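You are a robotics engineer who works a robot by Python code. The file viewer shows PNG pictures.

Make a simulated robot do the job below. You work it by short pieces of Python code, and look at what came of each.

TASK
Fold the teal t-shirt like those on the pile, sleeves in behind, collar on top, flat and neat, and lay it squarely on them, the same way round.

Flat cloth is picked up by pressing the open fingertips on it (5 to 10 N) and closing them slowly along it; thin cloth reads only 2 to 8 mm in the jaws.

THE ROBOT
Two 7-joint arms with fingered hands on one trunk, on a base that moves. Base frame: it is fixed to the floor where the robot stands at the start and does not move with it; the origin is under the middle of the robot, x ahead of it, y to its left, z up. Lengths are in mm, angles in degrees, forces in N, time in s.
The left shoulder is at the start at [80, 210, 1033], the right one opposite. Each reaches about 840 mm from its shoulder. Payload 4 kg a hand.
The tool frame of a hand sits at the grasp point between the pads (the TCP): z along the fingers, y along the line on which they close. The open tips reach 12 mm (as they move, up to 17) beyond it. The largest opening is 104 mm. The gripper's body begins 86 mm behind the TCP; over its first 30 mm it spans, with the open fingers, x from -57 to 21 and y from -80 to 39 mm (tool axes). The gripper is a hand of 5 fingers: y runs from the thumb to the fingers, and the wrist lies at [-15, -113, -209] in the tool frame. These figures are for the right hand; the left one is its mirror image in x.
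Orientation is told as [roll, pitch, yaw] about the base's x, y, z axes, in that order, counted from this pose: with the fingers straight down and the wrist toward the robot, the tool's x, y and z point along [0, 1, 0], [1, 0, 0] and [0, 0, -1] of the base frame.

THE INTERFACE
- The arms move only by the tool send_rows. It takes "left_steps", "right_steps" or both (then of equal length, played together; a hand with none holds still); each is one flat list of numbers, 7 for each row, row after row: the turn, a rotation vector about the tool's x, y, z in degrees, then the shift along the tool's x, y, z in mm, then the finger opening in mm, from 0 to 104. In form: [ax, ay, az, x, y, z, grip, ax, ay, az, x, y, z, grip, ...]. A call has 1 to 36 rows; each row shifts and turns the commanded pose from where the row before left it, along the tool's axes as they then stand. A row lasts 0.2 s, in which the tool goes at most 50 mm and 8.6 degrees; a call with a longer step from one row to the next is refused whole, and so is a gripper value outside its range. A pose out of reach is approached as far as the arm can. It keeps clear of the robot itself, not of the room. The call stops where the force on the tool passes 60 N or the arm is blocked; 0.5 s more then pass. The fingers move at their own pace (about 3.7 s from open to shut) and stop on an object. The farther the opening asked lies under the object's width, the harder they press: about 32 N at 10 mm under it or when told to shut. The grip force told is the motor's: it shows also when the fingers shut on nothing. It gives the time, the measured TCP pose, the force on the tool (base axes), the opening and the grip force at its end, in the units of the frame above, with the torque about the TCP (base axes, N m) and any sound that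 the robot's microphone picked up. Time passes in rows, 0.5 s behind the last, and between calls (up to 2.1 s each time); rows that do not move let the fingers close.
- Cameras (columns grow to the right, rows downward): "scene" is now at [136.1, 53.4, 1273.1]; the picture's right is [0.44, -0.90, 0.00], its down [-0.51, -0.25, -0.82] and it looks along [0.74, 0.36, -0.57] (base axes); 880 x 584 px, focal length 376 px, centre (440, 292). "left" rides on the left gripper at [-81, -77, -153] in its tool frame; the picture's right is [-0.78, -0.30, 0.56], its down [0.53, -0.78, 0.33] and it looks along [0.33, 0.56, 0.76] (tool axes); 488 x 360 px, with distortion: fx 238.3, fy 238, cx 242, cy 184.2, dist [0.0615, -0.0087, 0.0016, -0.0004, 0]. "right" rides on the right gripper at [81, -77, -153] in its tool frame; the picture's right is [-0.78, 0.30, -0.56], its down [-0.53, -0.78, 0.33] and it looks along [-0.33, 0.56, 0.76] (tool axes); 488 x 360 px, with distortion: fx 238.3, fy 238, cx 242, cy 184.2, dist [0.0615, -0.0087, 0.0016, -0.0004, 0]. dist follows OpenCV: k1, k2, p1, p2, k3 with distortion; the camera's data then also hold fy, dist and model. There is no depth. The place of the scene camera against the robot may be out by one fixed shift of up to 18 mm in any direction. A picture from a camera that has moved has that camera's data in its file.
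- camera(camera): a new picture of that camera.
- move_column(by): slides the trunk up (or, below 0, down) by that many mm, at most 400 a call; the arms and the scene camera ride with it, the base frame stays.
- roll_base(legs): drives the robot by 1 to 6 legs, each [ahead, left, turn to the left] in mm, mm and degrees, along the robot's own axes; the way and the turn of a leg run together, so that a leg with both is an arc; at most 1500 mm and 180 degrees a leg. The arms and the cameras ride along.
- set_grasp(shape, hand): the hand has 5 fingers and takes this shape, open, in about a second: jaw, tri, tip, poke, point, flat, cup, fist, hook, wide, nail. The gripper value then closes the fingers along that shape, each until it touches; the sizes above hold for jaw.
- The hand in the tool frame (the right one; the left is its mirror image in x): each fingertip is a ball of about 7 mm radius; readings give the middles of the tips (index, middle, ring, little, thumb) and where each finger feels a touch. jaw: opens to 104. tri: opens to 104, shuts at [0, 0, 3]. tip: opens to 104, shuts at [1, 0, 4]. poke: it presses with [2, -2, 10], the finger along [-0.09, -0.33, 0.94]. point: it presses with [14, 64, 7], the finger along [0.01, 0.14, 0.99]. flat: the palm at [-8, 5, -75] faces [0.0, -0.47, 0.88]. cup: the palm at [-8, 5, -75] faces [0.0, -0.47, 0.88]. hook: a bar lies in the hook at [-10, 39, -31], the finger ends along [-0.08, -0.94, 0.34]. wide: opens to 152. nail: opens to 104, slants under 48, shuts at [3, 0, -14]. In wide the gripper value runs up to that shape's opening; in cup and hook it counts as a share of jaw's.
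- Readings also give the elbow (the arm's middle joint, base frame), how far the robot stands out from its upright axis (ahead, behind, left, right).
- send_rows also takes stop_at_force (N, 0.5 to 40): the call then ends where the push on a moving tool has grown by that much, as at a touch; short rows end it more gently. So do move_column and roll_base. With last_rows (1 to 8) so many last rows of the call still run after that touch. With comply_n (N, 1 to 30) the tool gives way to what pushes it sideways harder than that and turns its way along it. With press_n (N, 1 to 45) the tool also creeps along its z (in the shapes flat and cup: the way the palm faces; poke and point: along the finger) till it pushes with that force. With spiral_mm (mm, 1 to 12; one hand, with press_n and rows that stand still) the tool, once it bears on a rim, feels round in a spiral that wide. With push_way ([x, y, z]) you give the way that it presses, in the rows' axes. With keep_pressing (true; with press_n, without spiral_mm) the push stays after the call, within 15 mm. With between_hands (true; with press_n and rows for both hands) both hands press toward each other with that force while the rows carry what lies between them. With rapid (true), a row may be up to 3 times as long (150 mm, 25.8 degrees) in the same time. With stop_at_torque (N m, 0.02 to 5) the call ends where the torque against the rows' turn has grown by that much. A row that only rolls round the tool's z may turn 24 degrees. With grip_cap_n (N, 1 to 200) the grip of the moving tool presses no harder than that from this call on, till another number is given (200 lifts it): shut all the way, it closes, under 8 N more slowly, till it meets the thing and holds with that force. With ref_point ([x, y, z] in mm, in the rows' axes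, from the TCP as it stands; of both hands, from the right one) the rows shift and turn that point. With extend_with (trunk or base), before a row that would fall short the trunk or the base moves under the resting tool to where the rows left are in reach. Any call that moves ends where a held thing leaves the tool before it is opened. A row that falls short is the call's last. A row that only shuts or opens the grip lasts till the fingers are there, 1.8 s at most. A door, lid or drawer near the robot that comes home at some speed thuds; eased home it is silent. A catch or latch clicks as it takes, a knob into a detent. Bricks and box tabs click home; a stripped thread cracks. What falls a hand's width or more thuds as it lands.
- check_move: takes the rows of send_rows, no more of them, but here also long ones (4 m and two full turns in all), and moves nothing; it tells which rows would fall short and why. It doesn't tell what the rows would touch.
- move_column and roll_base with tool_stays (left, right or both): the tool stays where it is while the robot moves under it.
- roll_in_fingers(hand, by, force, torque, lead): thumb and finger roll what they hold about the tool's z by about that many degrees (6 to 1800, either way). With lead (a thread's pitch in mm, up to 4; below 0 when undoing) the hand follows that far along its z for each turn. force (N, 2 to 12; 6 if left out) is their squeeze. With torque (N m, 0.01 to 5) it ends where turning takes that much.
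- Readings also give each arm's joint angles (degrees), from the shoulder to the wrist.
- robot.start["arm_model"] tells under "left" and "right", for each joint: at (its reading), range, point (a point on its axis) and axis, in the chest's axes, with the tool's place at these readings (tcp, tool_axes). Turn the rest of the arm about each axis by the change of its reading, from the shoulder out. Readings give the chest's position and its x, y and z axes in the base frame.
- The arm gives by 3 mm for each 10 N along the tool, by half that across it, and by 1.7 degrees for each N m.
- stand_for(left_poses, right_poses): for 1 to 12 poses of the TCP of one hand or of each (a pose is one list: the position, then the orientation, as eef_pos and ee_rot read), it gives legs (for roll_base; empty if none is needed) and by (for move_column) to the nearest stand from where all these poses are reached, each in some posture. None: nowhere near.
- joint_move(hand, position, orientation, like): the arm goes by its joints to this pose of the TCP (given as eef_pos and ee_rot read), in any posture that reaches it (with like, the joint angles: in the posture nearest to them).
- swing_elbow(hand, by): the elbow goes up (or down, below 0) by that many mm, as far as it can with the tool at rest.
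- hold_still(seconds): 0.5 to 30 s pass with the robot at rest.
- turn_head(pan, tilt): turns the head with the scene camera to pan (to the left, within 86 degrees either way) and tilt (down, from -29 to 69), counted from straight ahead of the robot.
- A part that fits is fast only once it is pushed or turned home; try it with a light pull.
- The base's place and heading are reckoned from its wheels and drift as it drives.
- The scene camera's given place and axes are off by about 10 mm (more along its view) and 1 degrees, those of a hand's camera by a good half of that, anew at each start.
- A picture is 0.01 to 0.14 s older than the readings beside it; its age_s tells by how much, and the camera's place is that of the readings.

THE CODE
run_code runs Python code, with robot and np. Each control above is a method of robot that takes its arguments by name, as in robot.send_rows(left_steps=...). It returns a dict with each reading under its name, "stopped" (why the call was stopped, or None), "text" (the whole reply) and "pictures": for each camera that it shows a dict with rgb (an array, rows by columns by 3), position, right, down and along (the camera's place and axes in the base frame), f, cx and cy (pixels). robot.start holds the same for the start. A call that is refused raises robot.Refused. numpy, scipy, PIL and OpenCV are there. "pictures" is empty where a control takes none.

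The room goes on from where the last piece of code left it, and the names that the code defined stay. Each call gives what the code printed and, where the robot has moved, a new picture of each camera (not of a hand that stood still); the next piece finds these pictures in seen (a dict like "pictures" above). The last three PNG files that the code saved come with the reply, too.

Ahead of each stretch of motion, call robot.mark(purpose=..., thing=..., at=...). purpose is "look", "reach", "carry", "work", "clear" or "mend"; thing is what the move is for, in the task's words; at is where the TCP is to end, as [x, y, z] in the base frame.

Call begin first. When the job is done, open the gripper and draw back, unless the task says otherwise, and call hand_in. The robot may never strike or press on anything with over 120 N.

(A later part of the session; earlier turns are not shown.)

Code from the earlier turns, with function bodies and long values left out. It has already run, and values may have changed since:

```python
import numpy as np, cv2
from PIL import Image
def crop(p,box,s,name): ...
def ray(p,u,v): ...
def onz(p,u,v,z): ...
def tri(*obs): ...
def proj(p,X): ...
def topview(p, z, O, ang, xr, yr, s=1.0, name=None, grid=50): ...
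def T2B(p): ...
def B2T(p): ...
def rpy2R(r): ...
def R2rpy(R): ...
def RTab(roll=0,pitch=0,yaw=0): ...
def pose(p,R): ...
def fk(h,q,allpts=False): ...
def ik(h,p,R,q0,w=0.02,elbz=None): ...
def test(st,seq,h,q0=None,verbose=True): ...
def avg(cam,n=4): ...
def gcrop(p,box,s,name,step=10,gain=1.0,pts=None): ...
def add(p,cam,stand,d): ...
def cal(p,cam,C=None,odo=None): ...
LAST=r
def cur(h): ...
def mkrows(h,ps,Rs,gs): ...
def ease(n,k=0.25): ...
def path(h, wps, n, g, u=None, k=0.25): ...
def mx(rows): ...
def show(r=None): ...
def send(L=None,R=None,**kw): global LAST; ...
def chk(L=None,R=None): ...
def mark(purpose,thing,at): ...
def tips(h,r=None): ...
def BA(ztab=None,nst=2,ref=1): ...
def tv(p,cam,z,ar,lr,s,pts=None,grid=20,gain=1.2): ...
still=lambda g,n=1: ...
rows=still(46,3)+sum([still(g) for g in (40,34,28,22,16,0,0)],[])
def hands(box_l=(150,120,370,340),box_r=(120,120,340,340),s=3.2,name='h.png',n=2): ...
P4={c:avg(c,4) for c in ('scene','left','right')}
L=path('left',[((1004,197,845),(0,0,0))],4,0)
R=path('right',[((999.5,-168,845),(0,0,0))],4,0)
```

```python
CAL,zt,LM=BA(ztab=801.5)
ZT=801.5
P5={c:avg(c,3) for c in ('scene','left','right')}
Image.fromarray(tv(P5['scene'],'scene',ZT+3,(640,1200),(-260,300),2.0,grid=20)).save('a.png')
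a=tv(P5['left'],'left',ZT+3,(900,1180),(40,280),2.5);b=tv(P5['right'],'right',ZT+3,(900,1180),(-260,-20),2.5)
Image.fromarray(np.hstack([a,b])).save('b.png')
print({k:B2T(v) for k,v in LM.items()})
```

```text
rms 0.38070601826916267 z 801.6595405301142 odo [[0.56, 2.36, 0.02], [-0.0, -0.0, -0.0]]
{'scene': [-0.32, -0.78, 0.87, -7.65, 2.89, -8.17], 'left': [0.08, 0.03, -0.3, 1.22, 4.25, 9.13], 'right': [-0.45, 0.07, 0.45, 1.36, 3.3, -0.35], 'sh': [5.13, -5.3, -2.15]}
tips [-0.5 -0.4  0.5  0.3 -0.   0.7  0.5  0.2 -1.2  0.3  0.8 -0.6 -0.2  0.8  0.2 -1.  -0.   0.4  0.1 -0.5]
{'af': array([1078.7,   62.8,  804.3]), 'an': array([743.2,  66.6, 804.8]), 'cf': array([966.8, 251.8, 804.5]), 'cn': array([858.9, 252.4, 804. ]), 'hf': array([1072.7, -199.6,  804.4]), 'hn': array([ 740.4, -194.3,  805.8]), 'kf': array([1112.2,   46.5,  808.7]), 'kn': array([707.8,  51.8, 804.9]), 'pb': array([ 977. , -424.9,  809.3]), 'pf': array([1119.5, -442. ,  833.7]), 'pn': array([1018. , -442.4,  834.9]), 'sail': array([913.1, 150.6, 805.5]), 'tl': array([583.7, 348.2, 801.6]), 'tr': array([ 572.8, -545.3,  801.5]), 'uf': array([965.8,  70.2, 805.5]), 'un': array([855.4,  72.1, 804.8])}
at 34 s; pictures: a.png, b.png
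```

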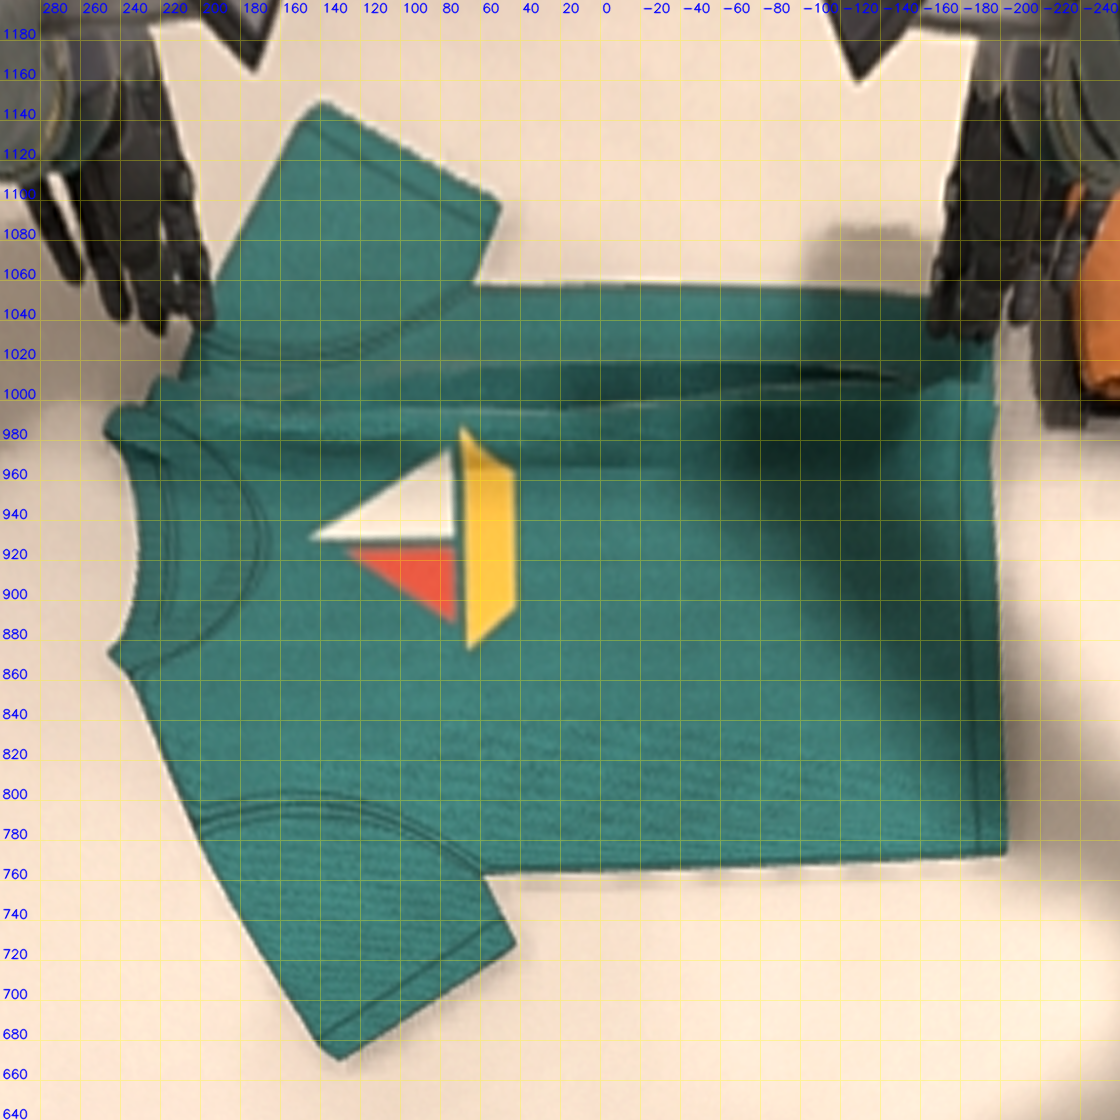

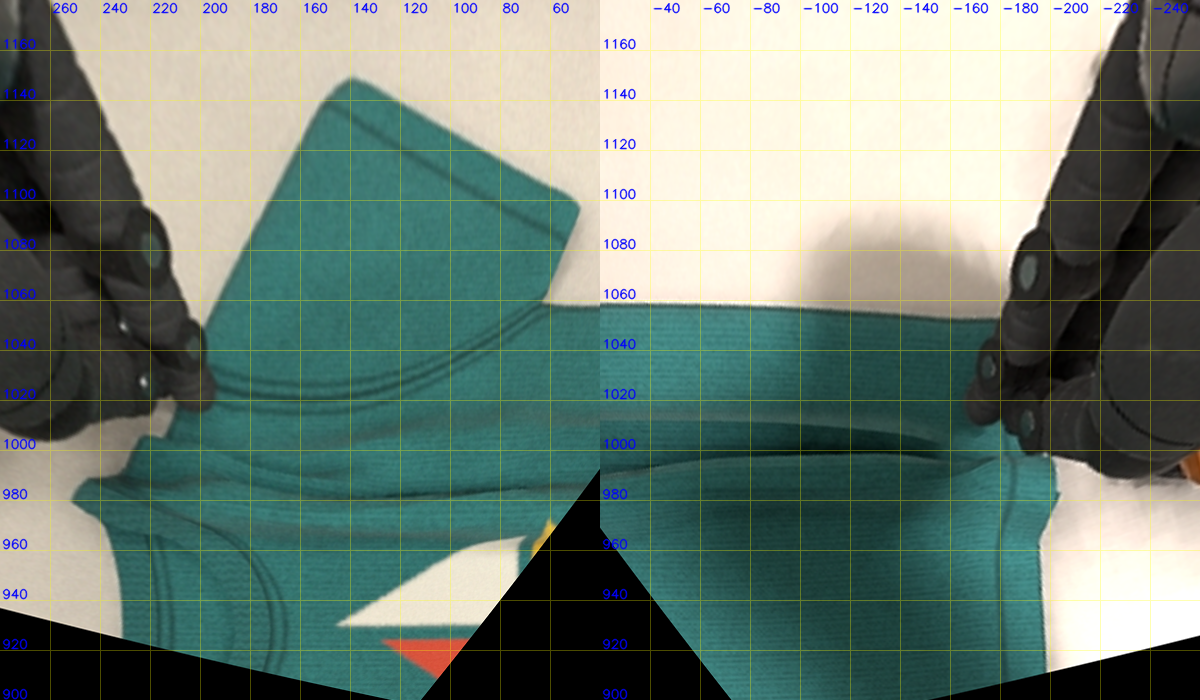

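```python
def tcp_for(tip,rpy,off): return np.array(tip,float)-rpy2R(rpy)@np.array(off,float)
FO=[0,30.2,4.0]
def poses2rows(h,lst):  # [(pos,rpy,grip)]
    return mkrows(h,[x[0] for x in lst],[rpy2R(x[1]) for x in lst],[x[2] for x in lst])
def flatten(h,a0,l,da):
    lst=[];p0,_=cur(h);p1=tcp_for((a0,l,822),(0,12,0),FO)
    for s in ease(8): lst.append((p0+(p1-p0)*s,(0,12*s,0),46))
    for z in (815,810,808.3): lst.append((tcp_for((a0,l,z),(0,12,0),FO),(0,12,0),46))
    for s in ease(6): lst.append((tcp_for((a0+da*s,l,808.3),(0,12,0),FO),(0,12,0),46))
    for p in (8,4,0): lst.append((tcp_for((a0+da,l,808.6),(0,p,0),FO),(0,p,0),46))
    return poses2rows(h,lst)
L=flatten('left',1010,192,45);R=flatten('right',1009,-164,56)
chk(L,R)
mark("mend","teal t-shirt",(1025,192,813))
send(L,R)
hands()
```

```text
L max (np.float64(9.2), np.float64(4.0))
R max (np.float64(11.5), np.float64(4.0))
every row is in reach
left fingertips at the last pose, as now bent (base frame): [[887.0, 550.0, 808.0], [877.0, 569.0, 808.0], [874.0, 584.0, 811.0], [870.0, 600.0, 824.0], [886.0, 561.0, 814.0]]
right fingertips at the last pose, as now bent (base frame): [[1022.0, 240.0, 809.0], [1027.0, 219.0, 810.0], [1037.0, 206.0, 813.0], [1044.0, 194.0, 825.0], [1022.0, 229.0, 814.0]]
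t 38.6 stopped None chest [ 351.3    0.2 1151.1]
left [1025.1  192.9  813.5] [ 0.3 -0.1 -0.1] F [1.8 0.9 2.1] w 46.5 gf 0.1 q [ 31.  71. -86.  61.  48. -53.  39.] elb [ 659.  373. 1050.]
right [1035.4 -164.1  813.3] [-0.1 -0.3 -0.1] F [ 0.2 -0.9  2.5] w 45.5 gf 0.1 q [ 26.  71. -86.  58.  48. -53.  41.] elb [ 674. -352. 1052.]
at 39 s; pictures: scene, right, left, h.png
```

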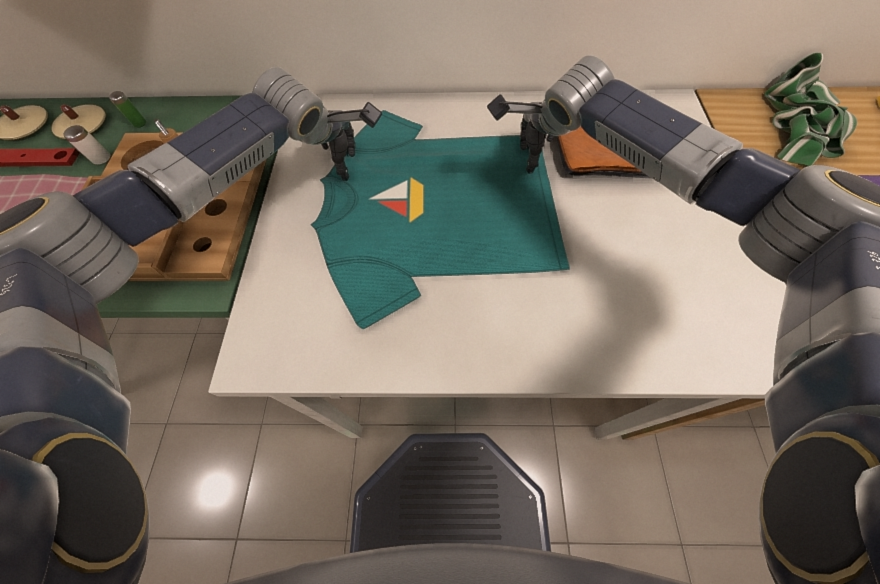

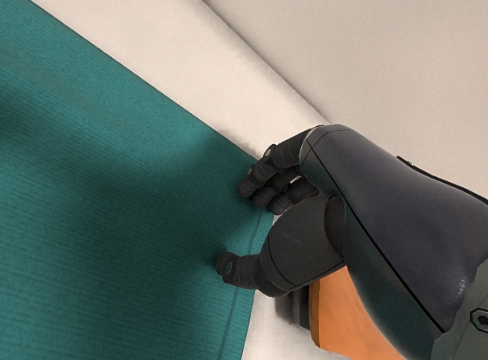

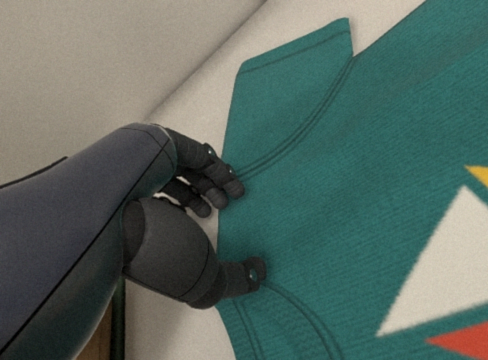

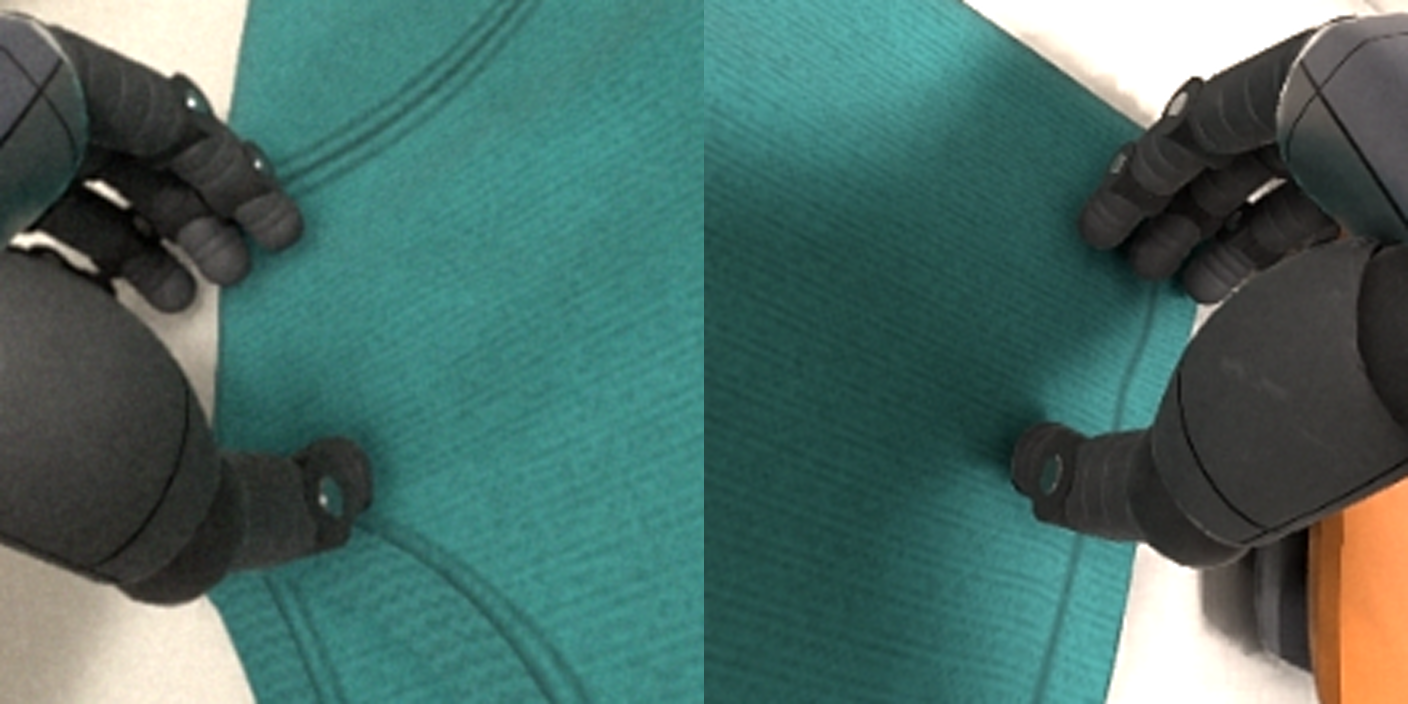

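```python
mark("work","teal t-shirt",(1025,192,813))
rows=still(46,3)+sum([still(g) for g in (42,38,34,30,26,22,18)],[])
send(rows,rows,press_n=6,grip_cap_n=6)
print(LAST['left_fingertips'],LAST['right_fingertips'])
hands(box_l=(170,150,330,310),box_r=(160,150,320,310),s=4.6)
```

```text
t 41.5 stopped None chest [ 350.3    0.2 1151.1]
left [1026.1  192.6  812.1] [ 0.2 -0.6 -0.1] F [3.7 0.  6.2] w 24.2 gf 6.2 q [ 31.  70. -86.  60.  48. -52.  39.] elb [ 659.  373. 1049.]
right [1035.8 -163.7  811.6] [-0.1 -0.5 -0.1] F [ 1.6 -0.9  6.2] w 22.5 gf 6.3 q [ 26.  71. -86.  57.  47. -52.  41.] elb [ 674. -351. 1050.]
    left_mean force: [2.3, 1.43, 5.13]
    right_mean force: [1.31, -0.26, 5.01]
[[-6.1, 17.2, 3.2], [11.2, 17.9, 3.6], [27.3, 14.3, -0.2], [43.1, 16.9, -12.0], [-1.2, -13.3, 1.2]] [[6.0, 14.6, 2.9], [-10.9, 17.4, 3.5], [-28.0, 14.3, 0.5], [-42.7, 15.7, -12.2], [0.5, -13.2, 1.4]]
at 42 s; pictures: scene, right, left, h.png
```

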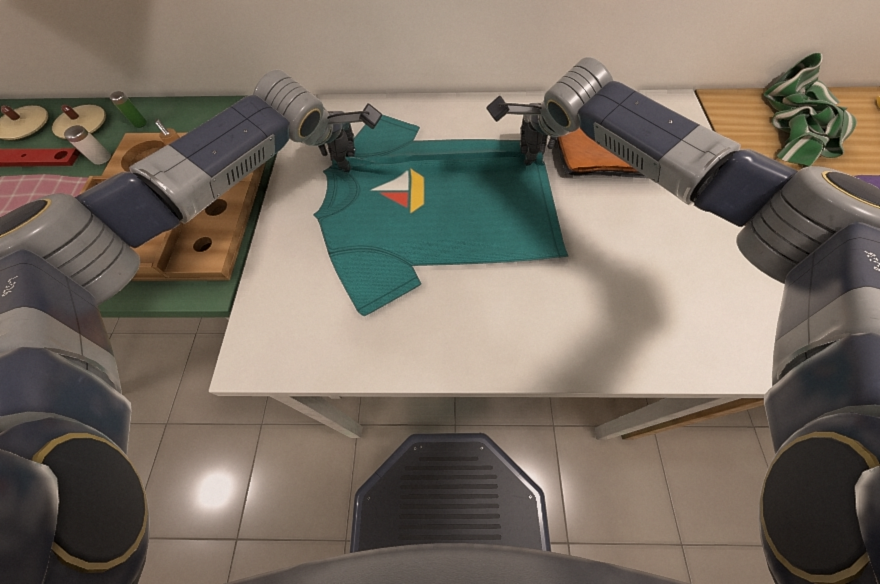

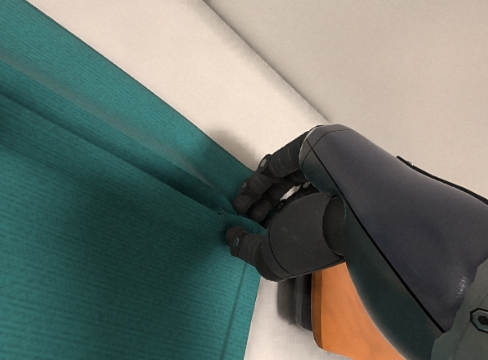

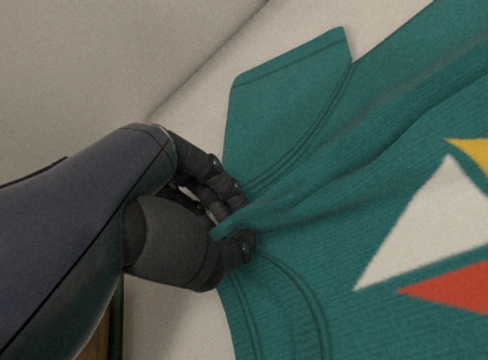

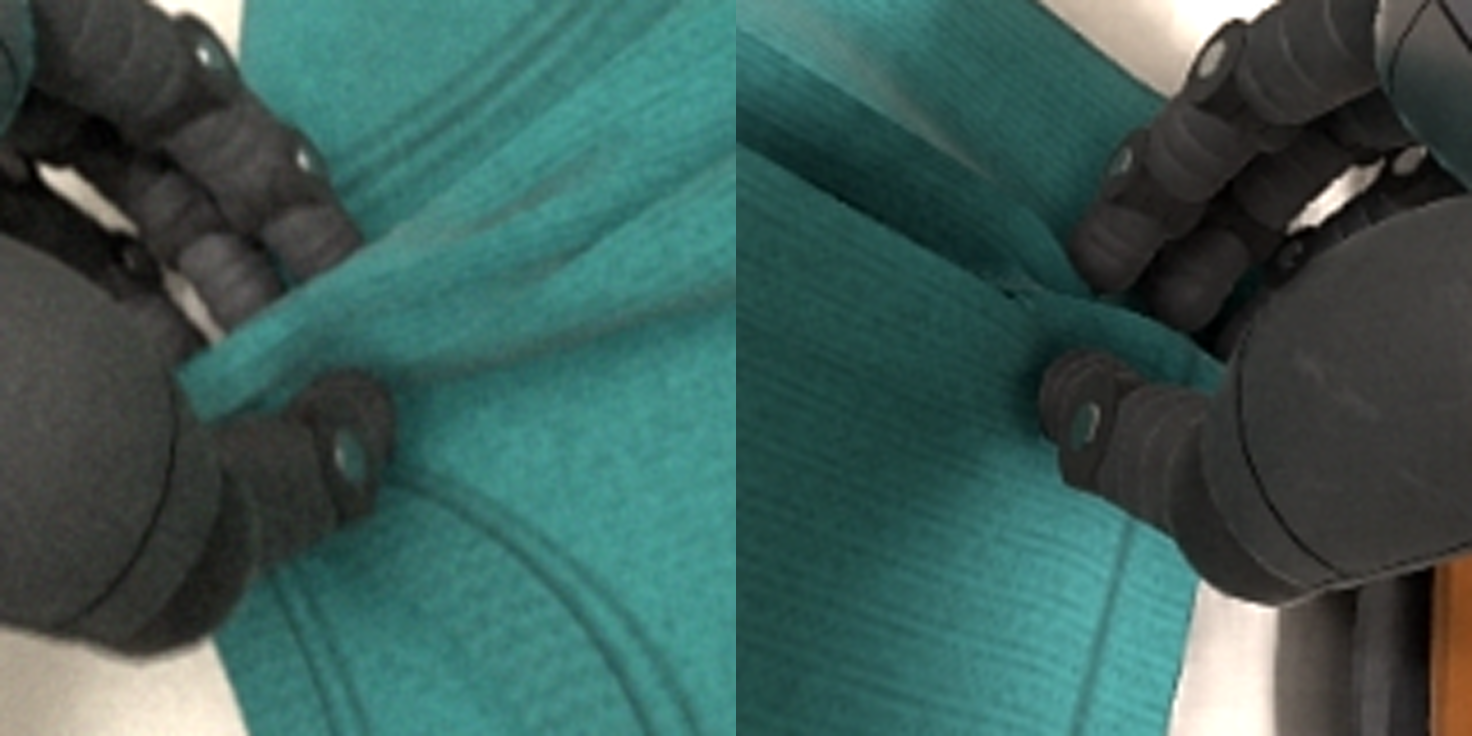

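```python
rows=sum([still(g) for g in (14,10,6,6)],[])
send(rows,rows,press_n=3,grip_cap_n=9)
print(LAST['left_fingertips'],LAST['right_fingertips'])
hands(box_l=(170,150,330,310),box_r=(160,150,320,310),s=4.6)
```

```text
t 43.3 stopped None chest [ 350.9    0.2 1151. ]
left [1025.5  192.3  812.2] [ 0.2 -0.3 -0.1] F [ 1.5 -0.1  3.8] w 10.6 gf 9.3 q [ 31.  70. -86.  61.  48. -52.  39.] elb [ 659.  373. 1049.]
right [1035.7 -163.8  812.1] [-0.1 -0.4 -0.1] F [ 1.7 -0.1  3.3] w 11.0 gf 9.3 q [ 26.  71. -85.  57.  47. -53.  41.] elb [ 674. -351. 1050.]
    left_mean force: [1.72, 0.63, 4.09]
    right_mean force: [1.98, 0.1, 3.95]
[[-6.5, 11.1, 2.7], [11.7, 11.6, 3.1], [27.2, 6.4, 0.7], [43.1, 9.2, -12.2], [-1.2, -5.8, 0.9]] [[5.6, 10.6, 2.9], [-10.5, 10.8, 3.1], [-28.0, 8.0, 0.5], [-43.6, 9.1, -13.2], [0.7, -7.2, 0.8]]
at 44 s; pictures: scene, right, left, h.png
```

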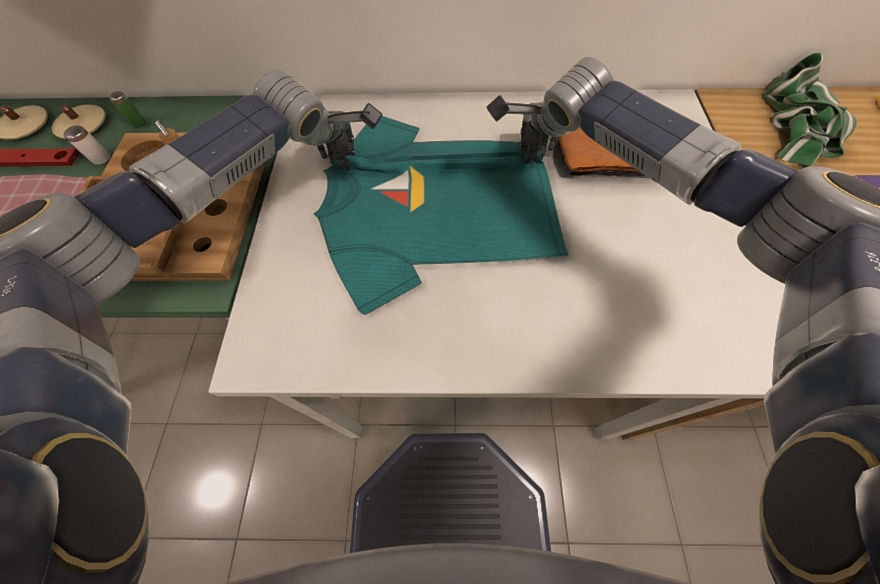

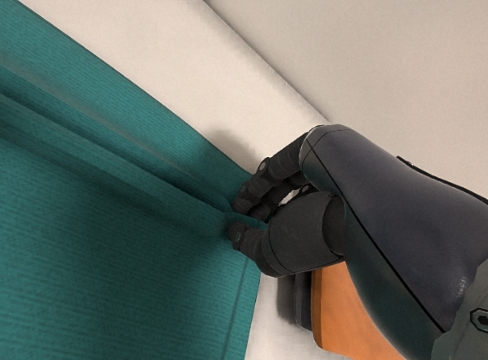

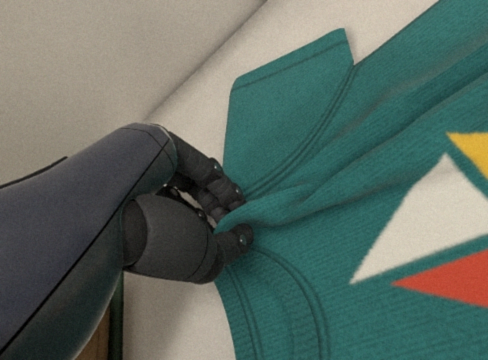

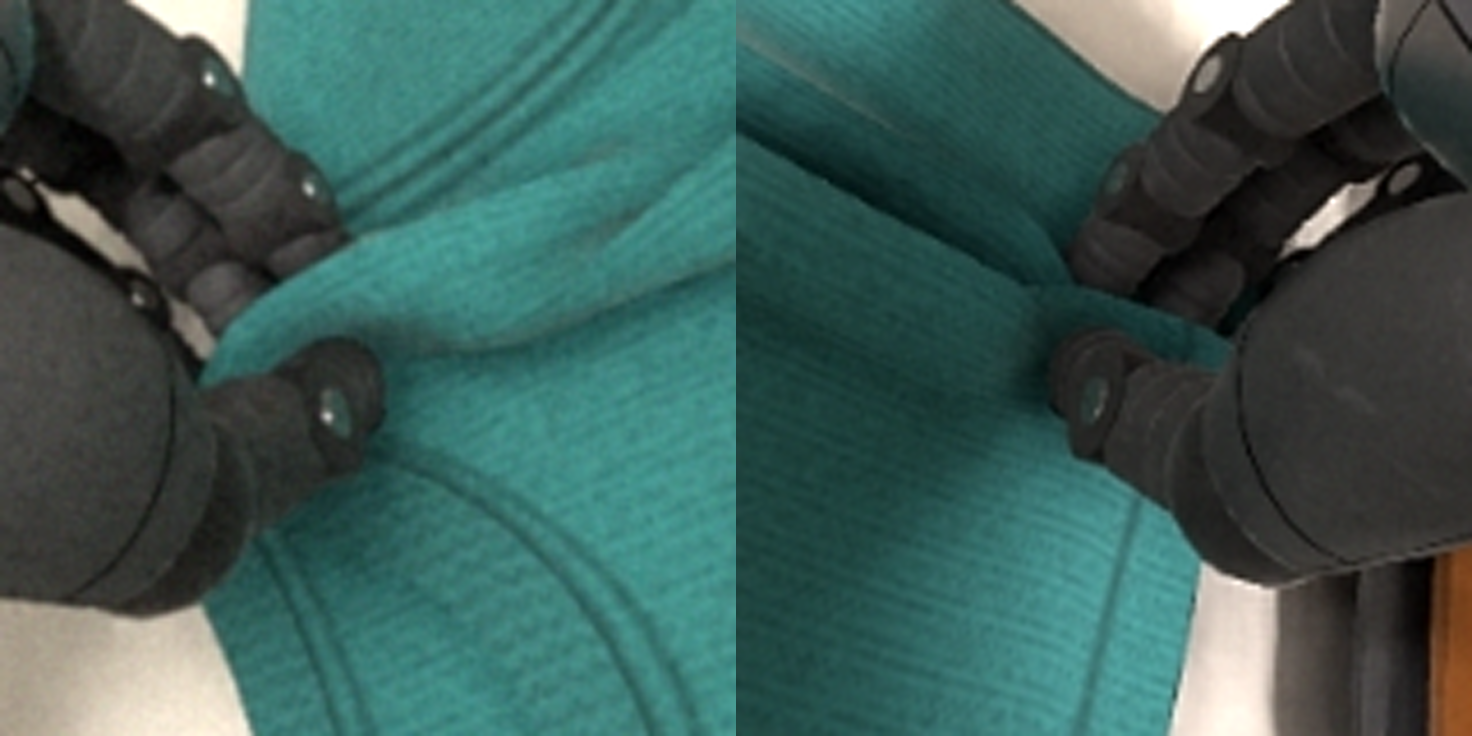

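```python
mark("work","teal t-shirt",(1030,193,900))
L=still(2,1)+path('left',[((1028,194,900),(0,-5,0))],7,2);R=still(2,1)+path('right',[((1034,-165,900),(0,-5,0))],7,2)
send(L,R)
print(LAST['left_fingertips'],LAST['right_fingertips'])
hands(box_l=(150,130,390,360),box_r=(100,130,340,360),s=3.2)
```

```text
t 45.6 stopped None chest [ 351.8    0.2 1152.5]
left [1027.3  194.3  898. ] [ 0.2 -4.9 -0.1] F [ 0.4 -0.1 -2.4] w 7.8 gf 8.9 q [ 35.  77. -82.  70.  49. -58.  41.] elb [ 656.  392. 1081.]
right [1033.8 -165.4  898.9] [-0.1 -4.6 -0.2] F [ 1.1 -0.4  0.7] w 10.8 gf 9.2 q [ 30.  77. -82.  68.  48. -60.  44.] elb [ 670. -373. 1083.]
[[-5.3, 9.9, 3.2], [10.8, 9.6, 2.3], [27.1, 5.9, 0.8], [41.9, 7.6, -11.5], [-1.2, -5.8, 0.9]] [[5.6, 10.4, 3.3], [-10.5, 10.8, 3.1], [-28.3, 6.6, 0.1], [-43.6, 9.1, -13.2], [0.7, -7.2, 0.8]]
at 46 s; pictures: scene, right, left, h.png
```

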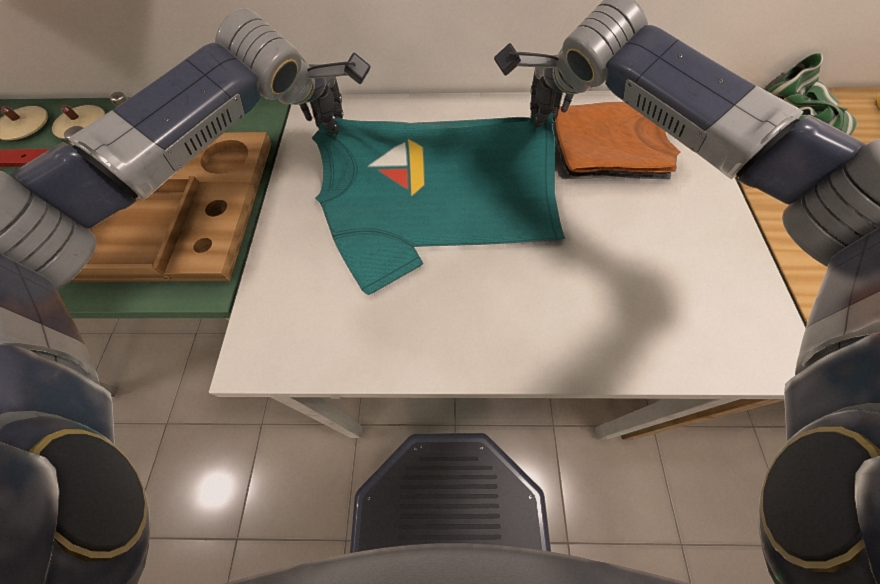

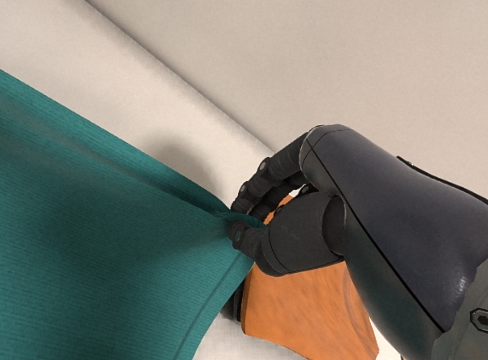

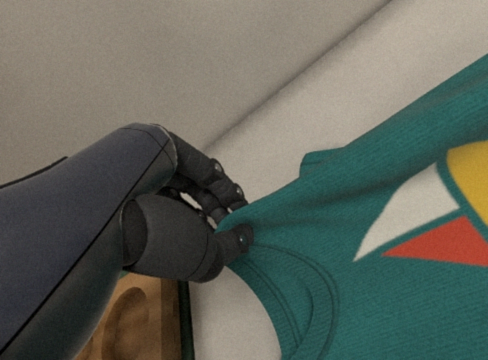

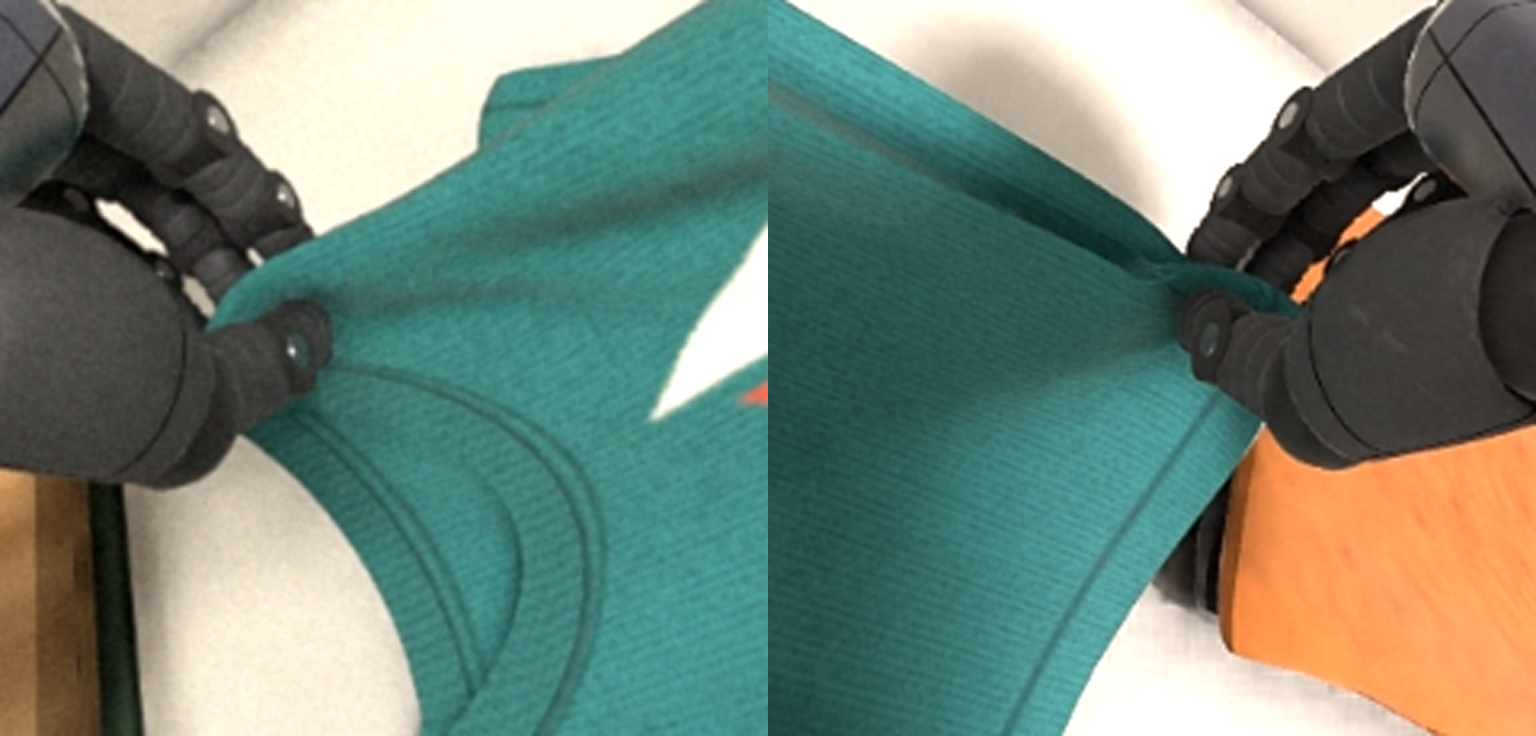

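```python
L=path('left',[((1060,202,1040),(0,-18,0)),((1135,208,1165),(0,-32,0))],13,2)
R=path('right',[((1062,-158,1040),(0,-18,0)),((1135,-152,1165),(0,-32,0))],13,2)
chk(L,R)
mark("work","teal t-shirt",(1135,208,1165))
send(L,R)
```

```text
L max (np.float64(28.9), np.float64(2.7))
R max (np.float64(28.7), np.float64(2.7))
every row is in reach
left fingertips at the last pose, as now bent (base frame): [[990.0, 612.0, 1166.0], [983.0, 628.0, 1167.0], [973.0, 641.0, 1167.0], [963.0, 653.0, 1179.0], [974.0, 611.0, 1160.0]]
right fingertips at the last pose, as now bent (base frame): [[1118.0, 288.0, 1168.0], [1124.0, 272.0, 1168.0], [1126.0, 254.0, 1169.0], [1127.0, 239.0, 1180.0], [1105.0, 277.0, 1160.0]]
t 49.1 stopped None chest [ 352.2    0.4 1152. ]
left [1135.9  209.3 1164.5] [ -0.1 -32.1   0.1] F [-2.1 -2.2 -1. ] w 7.8 gf 9.2 q [ 28.  96. -69.  55.  49. -49.  34.] elb [ 682.  368. 1176.]
right [1134.5 -151.5 1165.3] [  0.2 -32.4   0.1] F [ 0.3 -0.3 -0.3] w 10.8 gf 8.7 q [ 22.  97. -71.  56.  44. -52.  41.] elb [ 698. -340. 1181.]
at 49 s; pictures: scene, right, left
```

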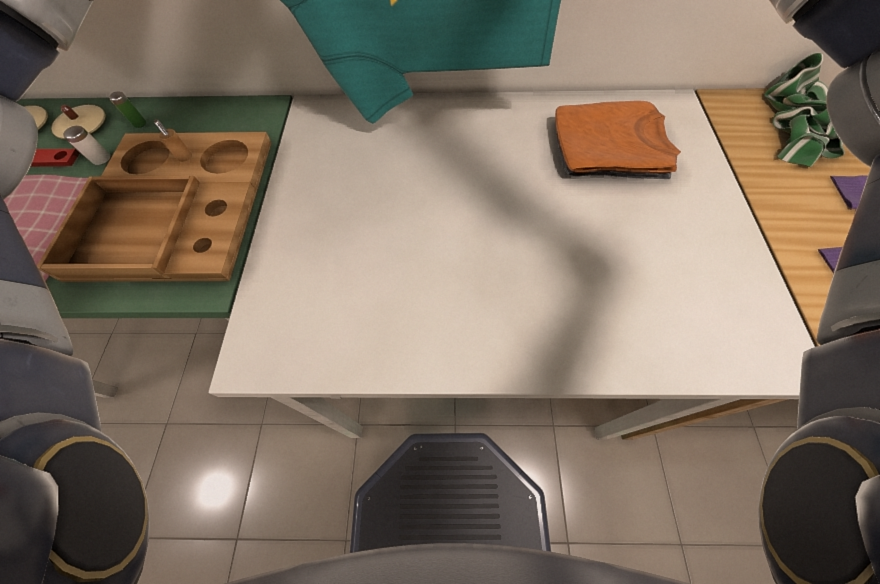

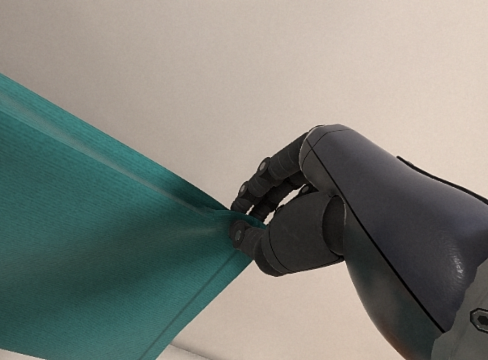

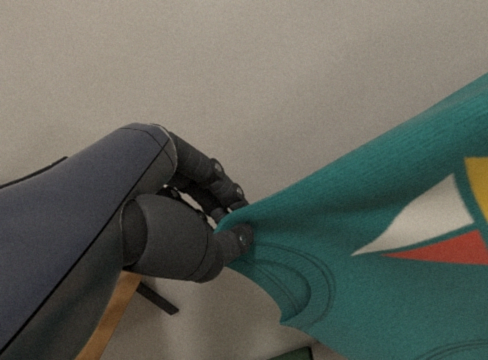

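```python
s6=avg('scene',3)
gcrop(s6,(260,0,600,150),4,'a.png',gain=1.4)
def ona(p,cam,u,v,a):
    o,d=ray(cal(p,cam),u,v);o=B2T(o);d=B2T(d);return o+d*(a-o[0])/d[0]
for q in [(373,122),(412,96),(405,72),(549,65)]: print(q,ona(s6,'scene',*q,1135))
def lay(l): return [((1085,l,1132),(0,-32,0)),((930,l,995),(0,-30,0)),((800,l,885),(0,-25,0)),((735,l,832),(0,-22,0))]
L=path('left',lay(209),20,2);R=path('right',lay(-151.5),20,2)
chk(L,R)
```

```text
(373, 122) [1135.   148.   820.1]
(412, 96) [1135.    62.   876.7]
(405, 72) [1135.    70.8  924.5]
(549, 65) [1135.  -190.1  931.7]
L max (np.float64(33.3), np.float64(1.0))
R max (np.float64(33.2), np.float64(1.0))
every row is in reach
left fingertips at the last pose, as now bent (base frame): [[617.0, 462.0, 833.0], [610.0, 478.0, 834.0], [599.0, 491.0, 834.0], [592.0, 504.0, 847.0], [600.0, 461.0, 830.0]]
right fingertips at the last pose, as now bent (base frame): [[746.0, 139.0, 835.0], [753.0, 124.0, 835.0], [754.0, 106.0, 836.0], [758.0, 91.0, 848.0], [733.0, 129.0, 830.0]]
at 50 s; pictures: scene, a.png
```

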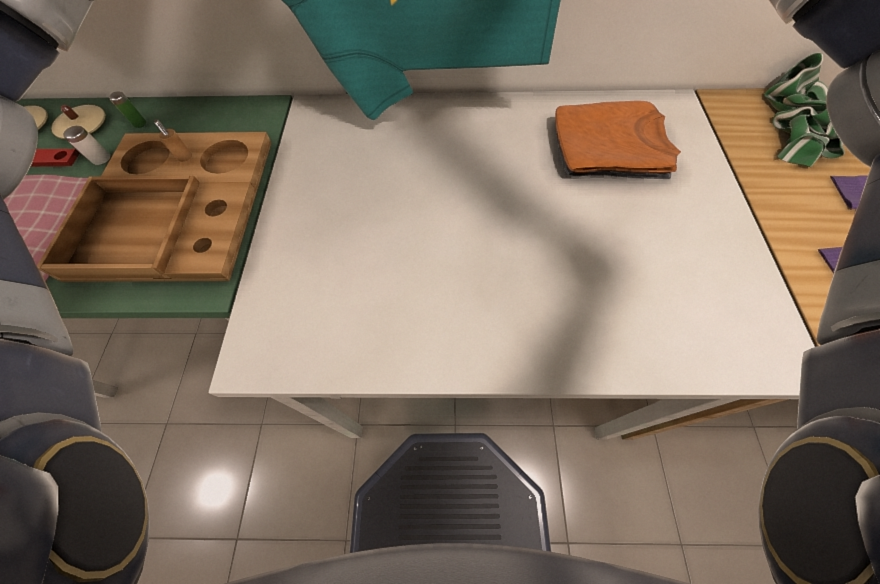

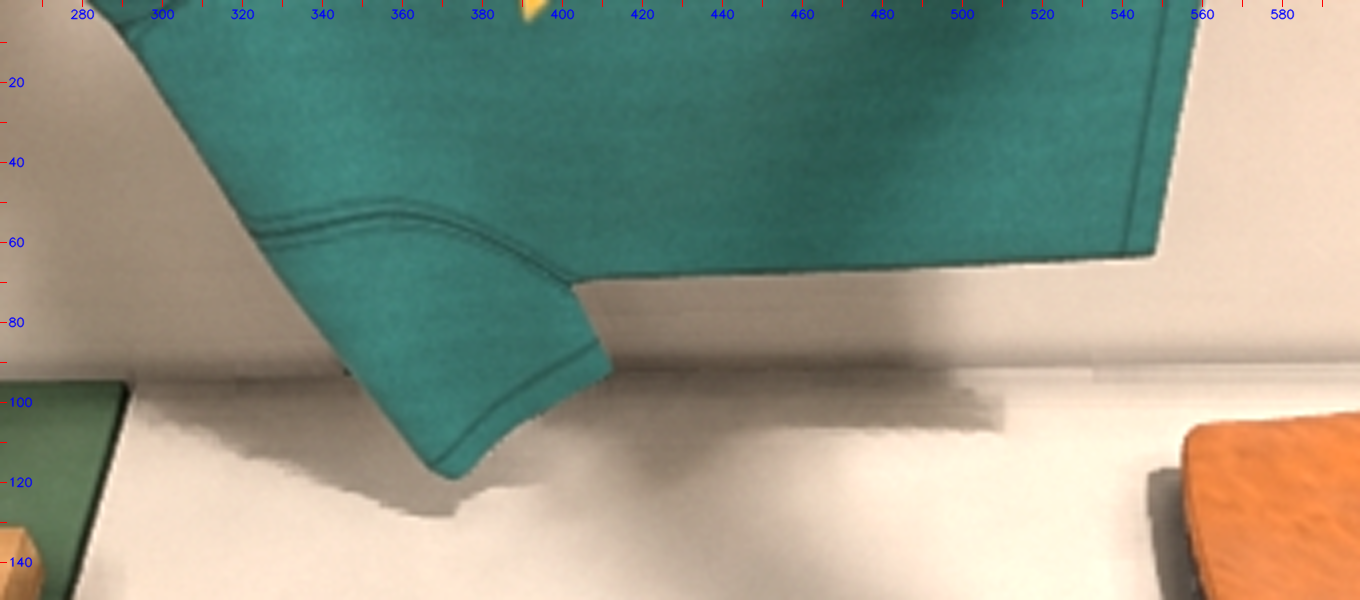

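```python
mark("work","teal t-shirt",(735,209,832))
send(L,R)
```

```text
t 54.3 stopped None chest [ 349.3    0.4 1151.2]
left [733.1 207.5 833. ] [ -0.2 -21.7   0.1] F [-0.8 -1.1  0.8] w 7.8 gf 8.9 q [  92.   62. -140.  132.  -24.  -58.   83.] elb [ 403.  482. 1025.]
right [ 732.9 -151.8  832.9] [  0.1 -21.9  -0.1] F [ 1.4 -1.5  0.9] w 10.8 gf 9.1 q [  73.   57. -138.  132.  -25.  -76.   89.] elb [ 493. -462. 1001.]
at 54 s; pictures: scene, right, left
```

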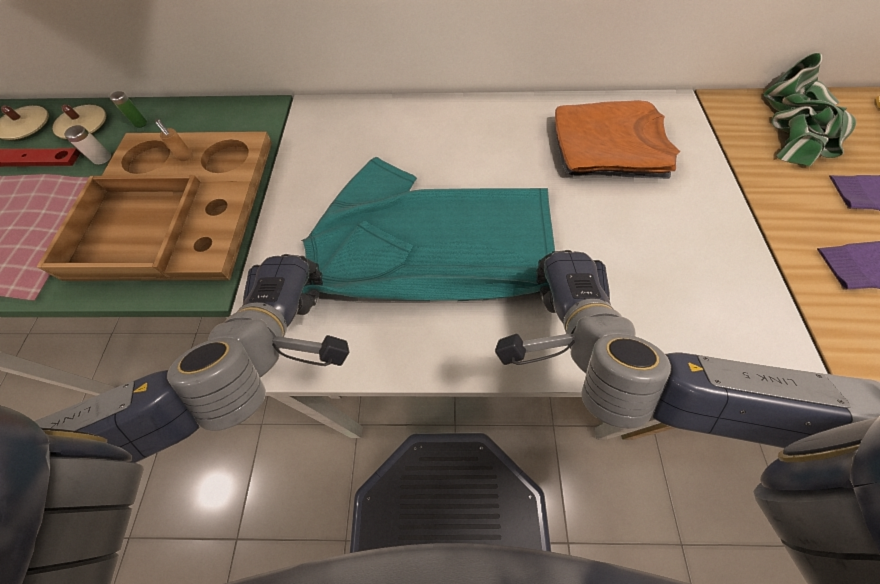

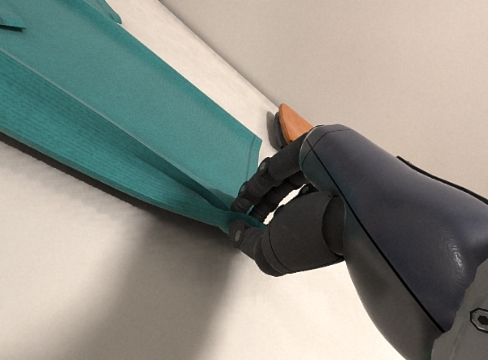

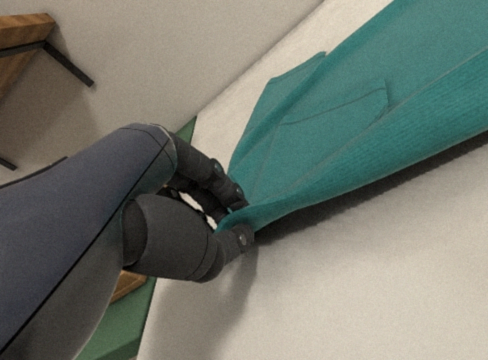

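```python
P7={c:avg(c,4) for c in ('scene','left','right')}
gcrop(P7['scene'],(270,140,600,330),4.6,'a.png',gain=1.7)
Image.fromarray(tv(P7['scene'],'scene',ZT+6,(660,1120),(-240,300),2.4,grid=20,gain=1.7)).save('b.png')
hands(box_l=(170,20,488,300),box_r=(0,20,318,300),s=2.5)
```

```text
at 54 s; pictures: a.png, b.png, h.png
```

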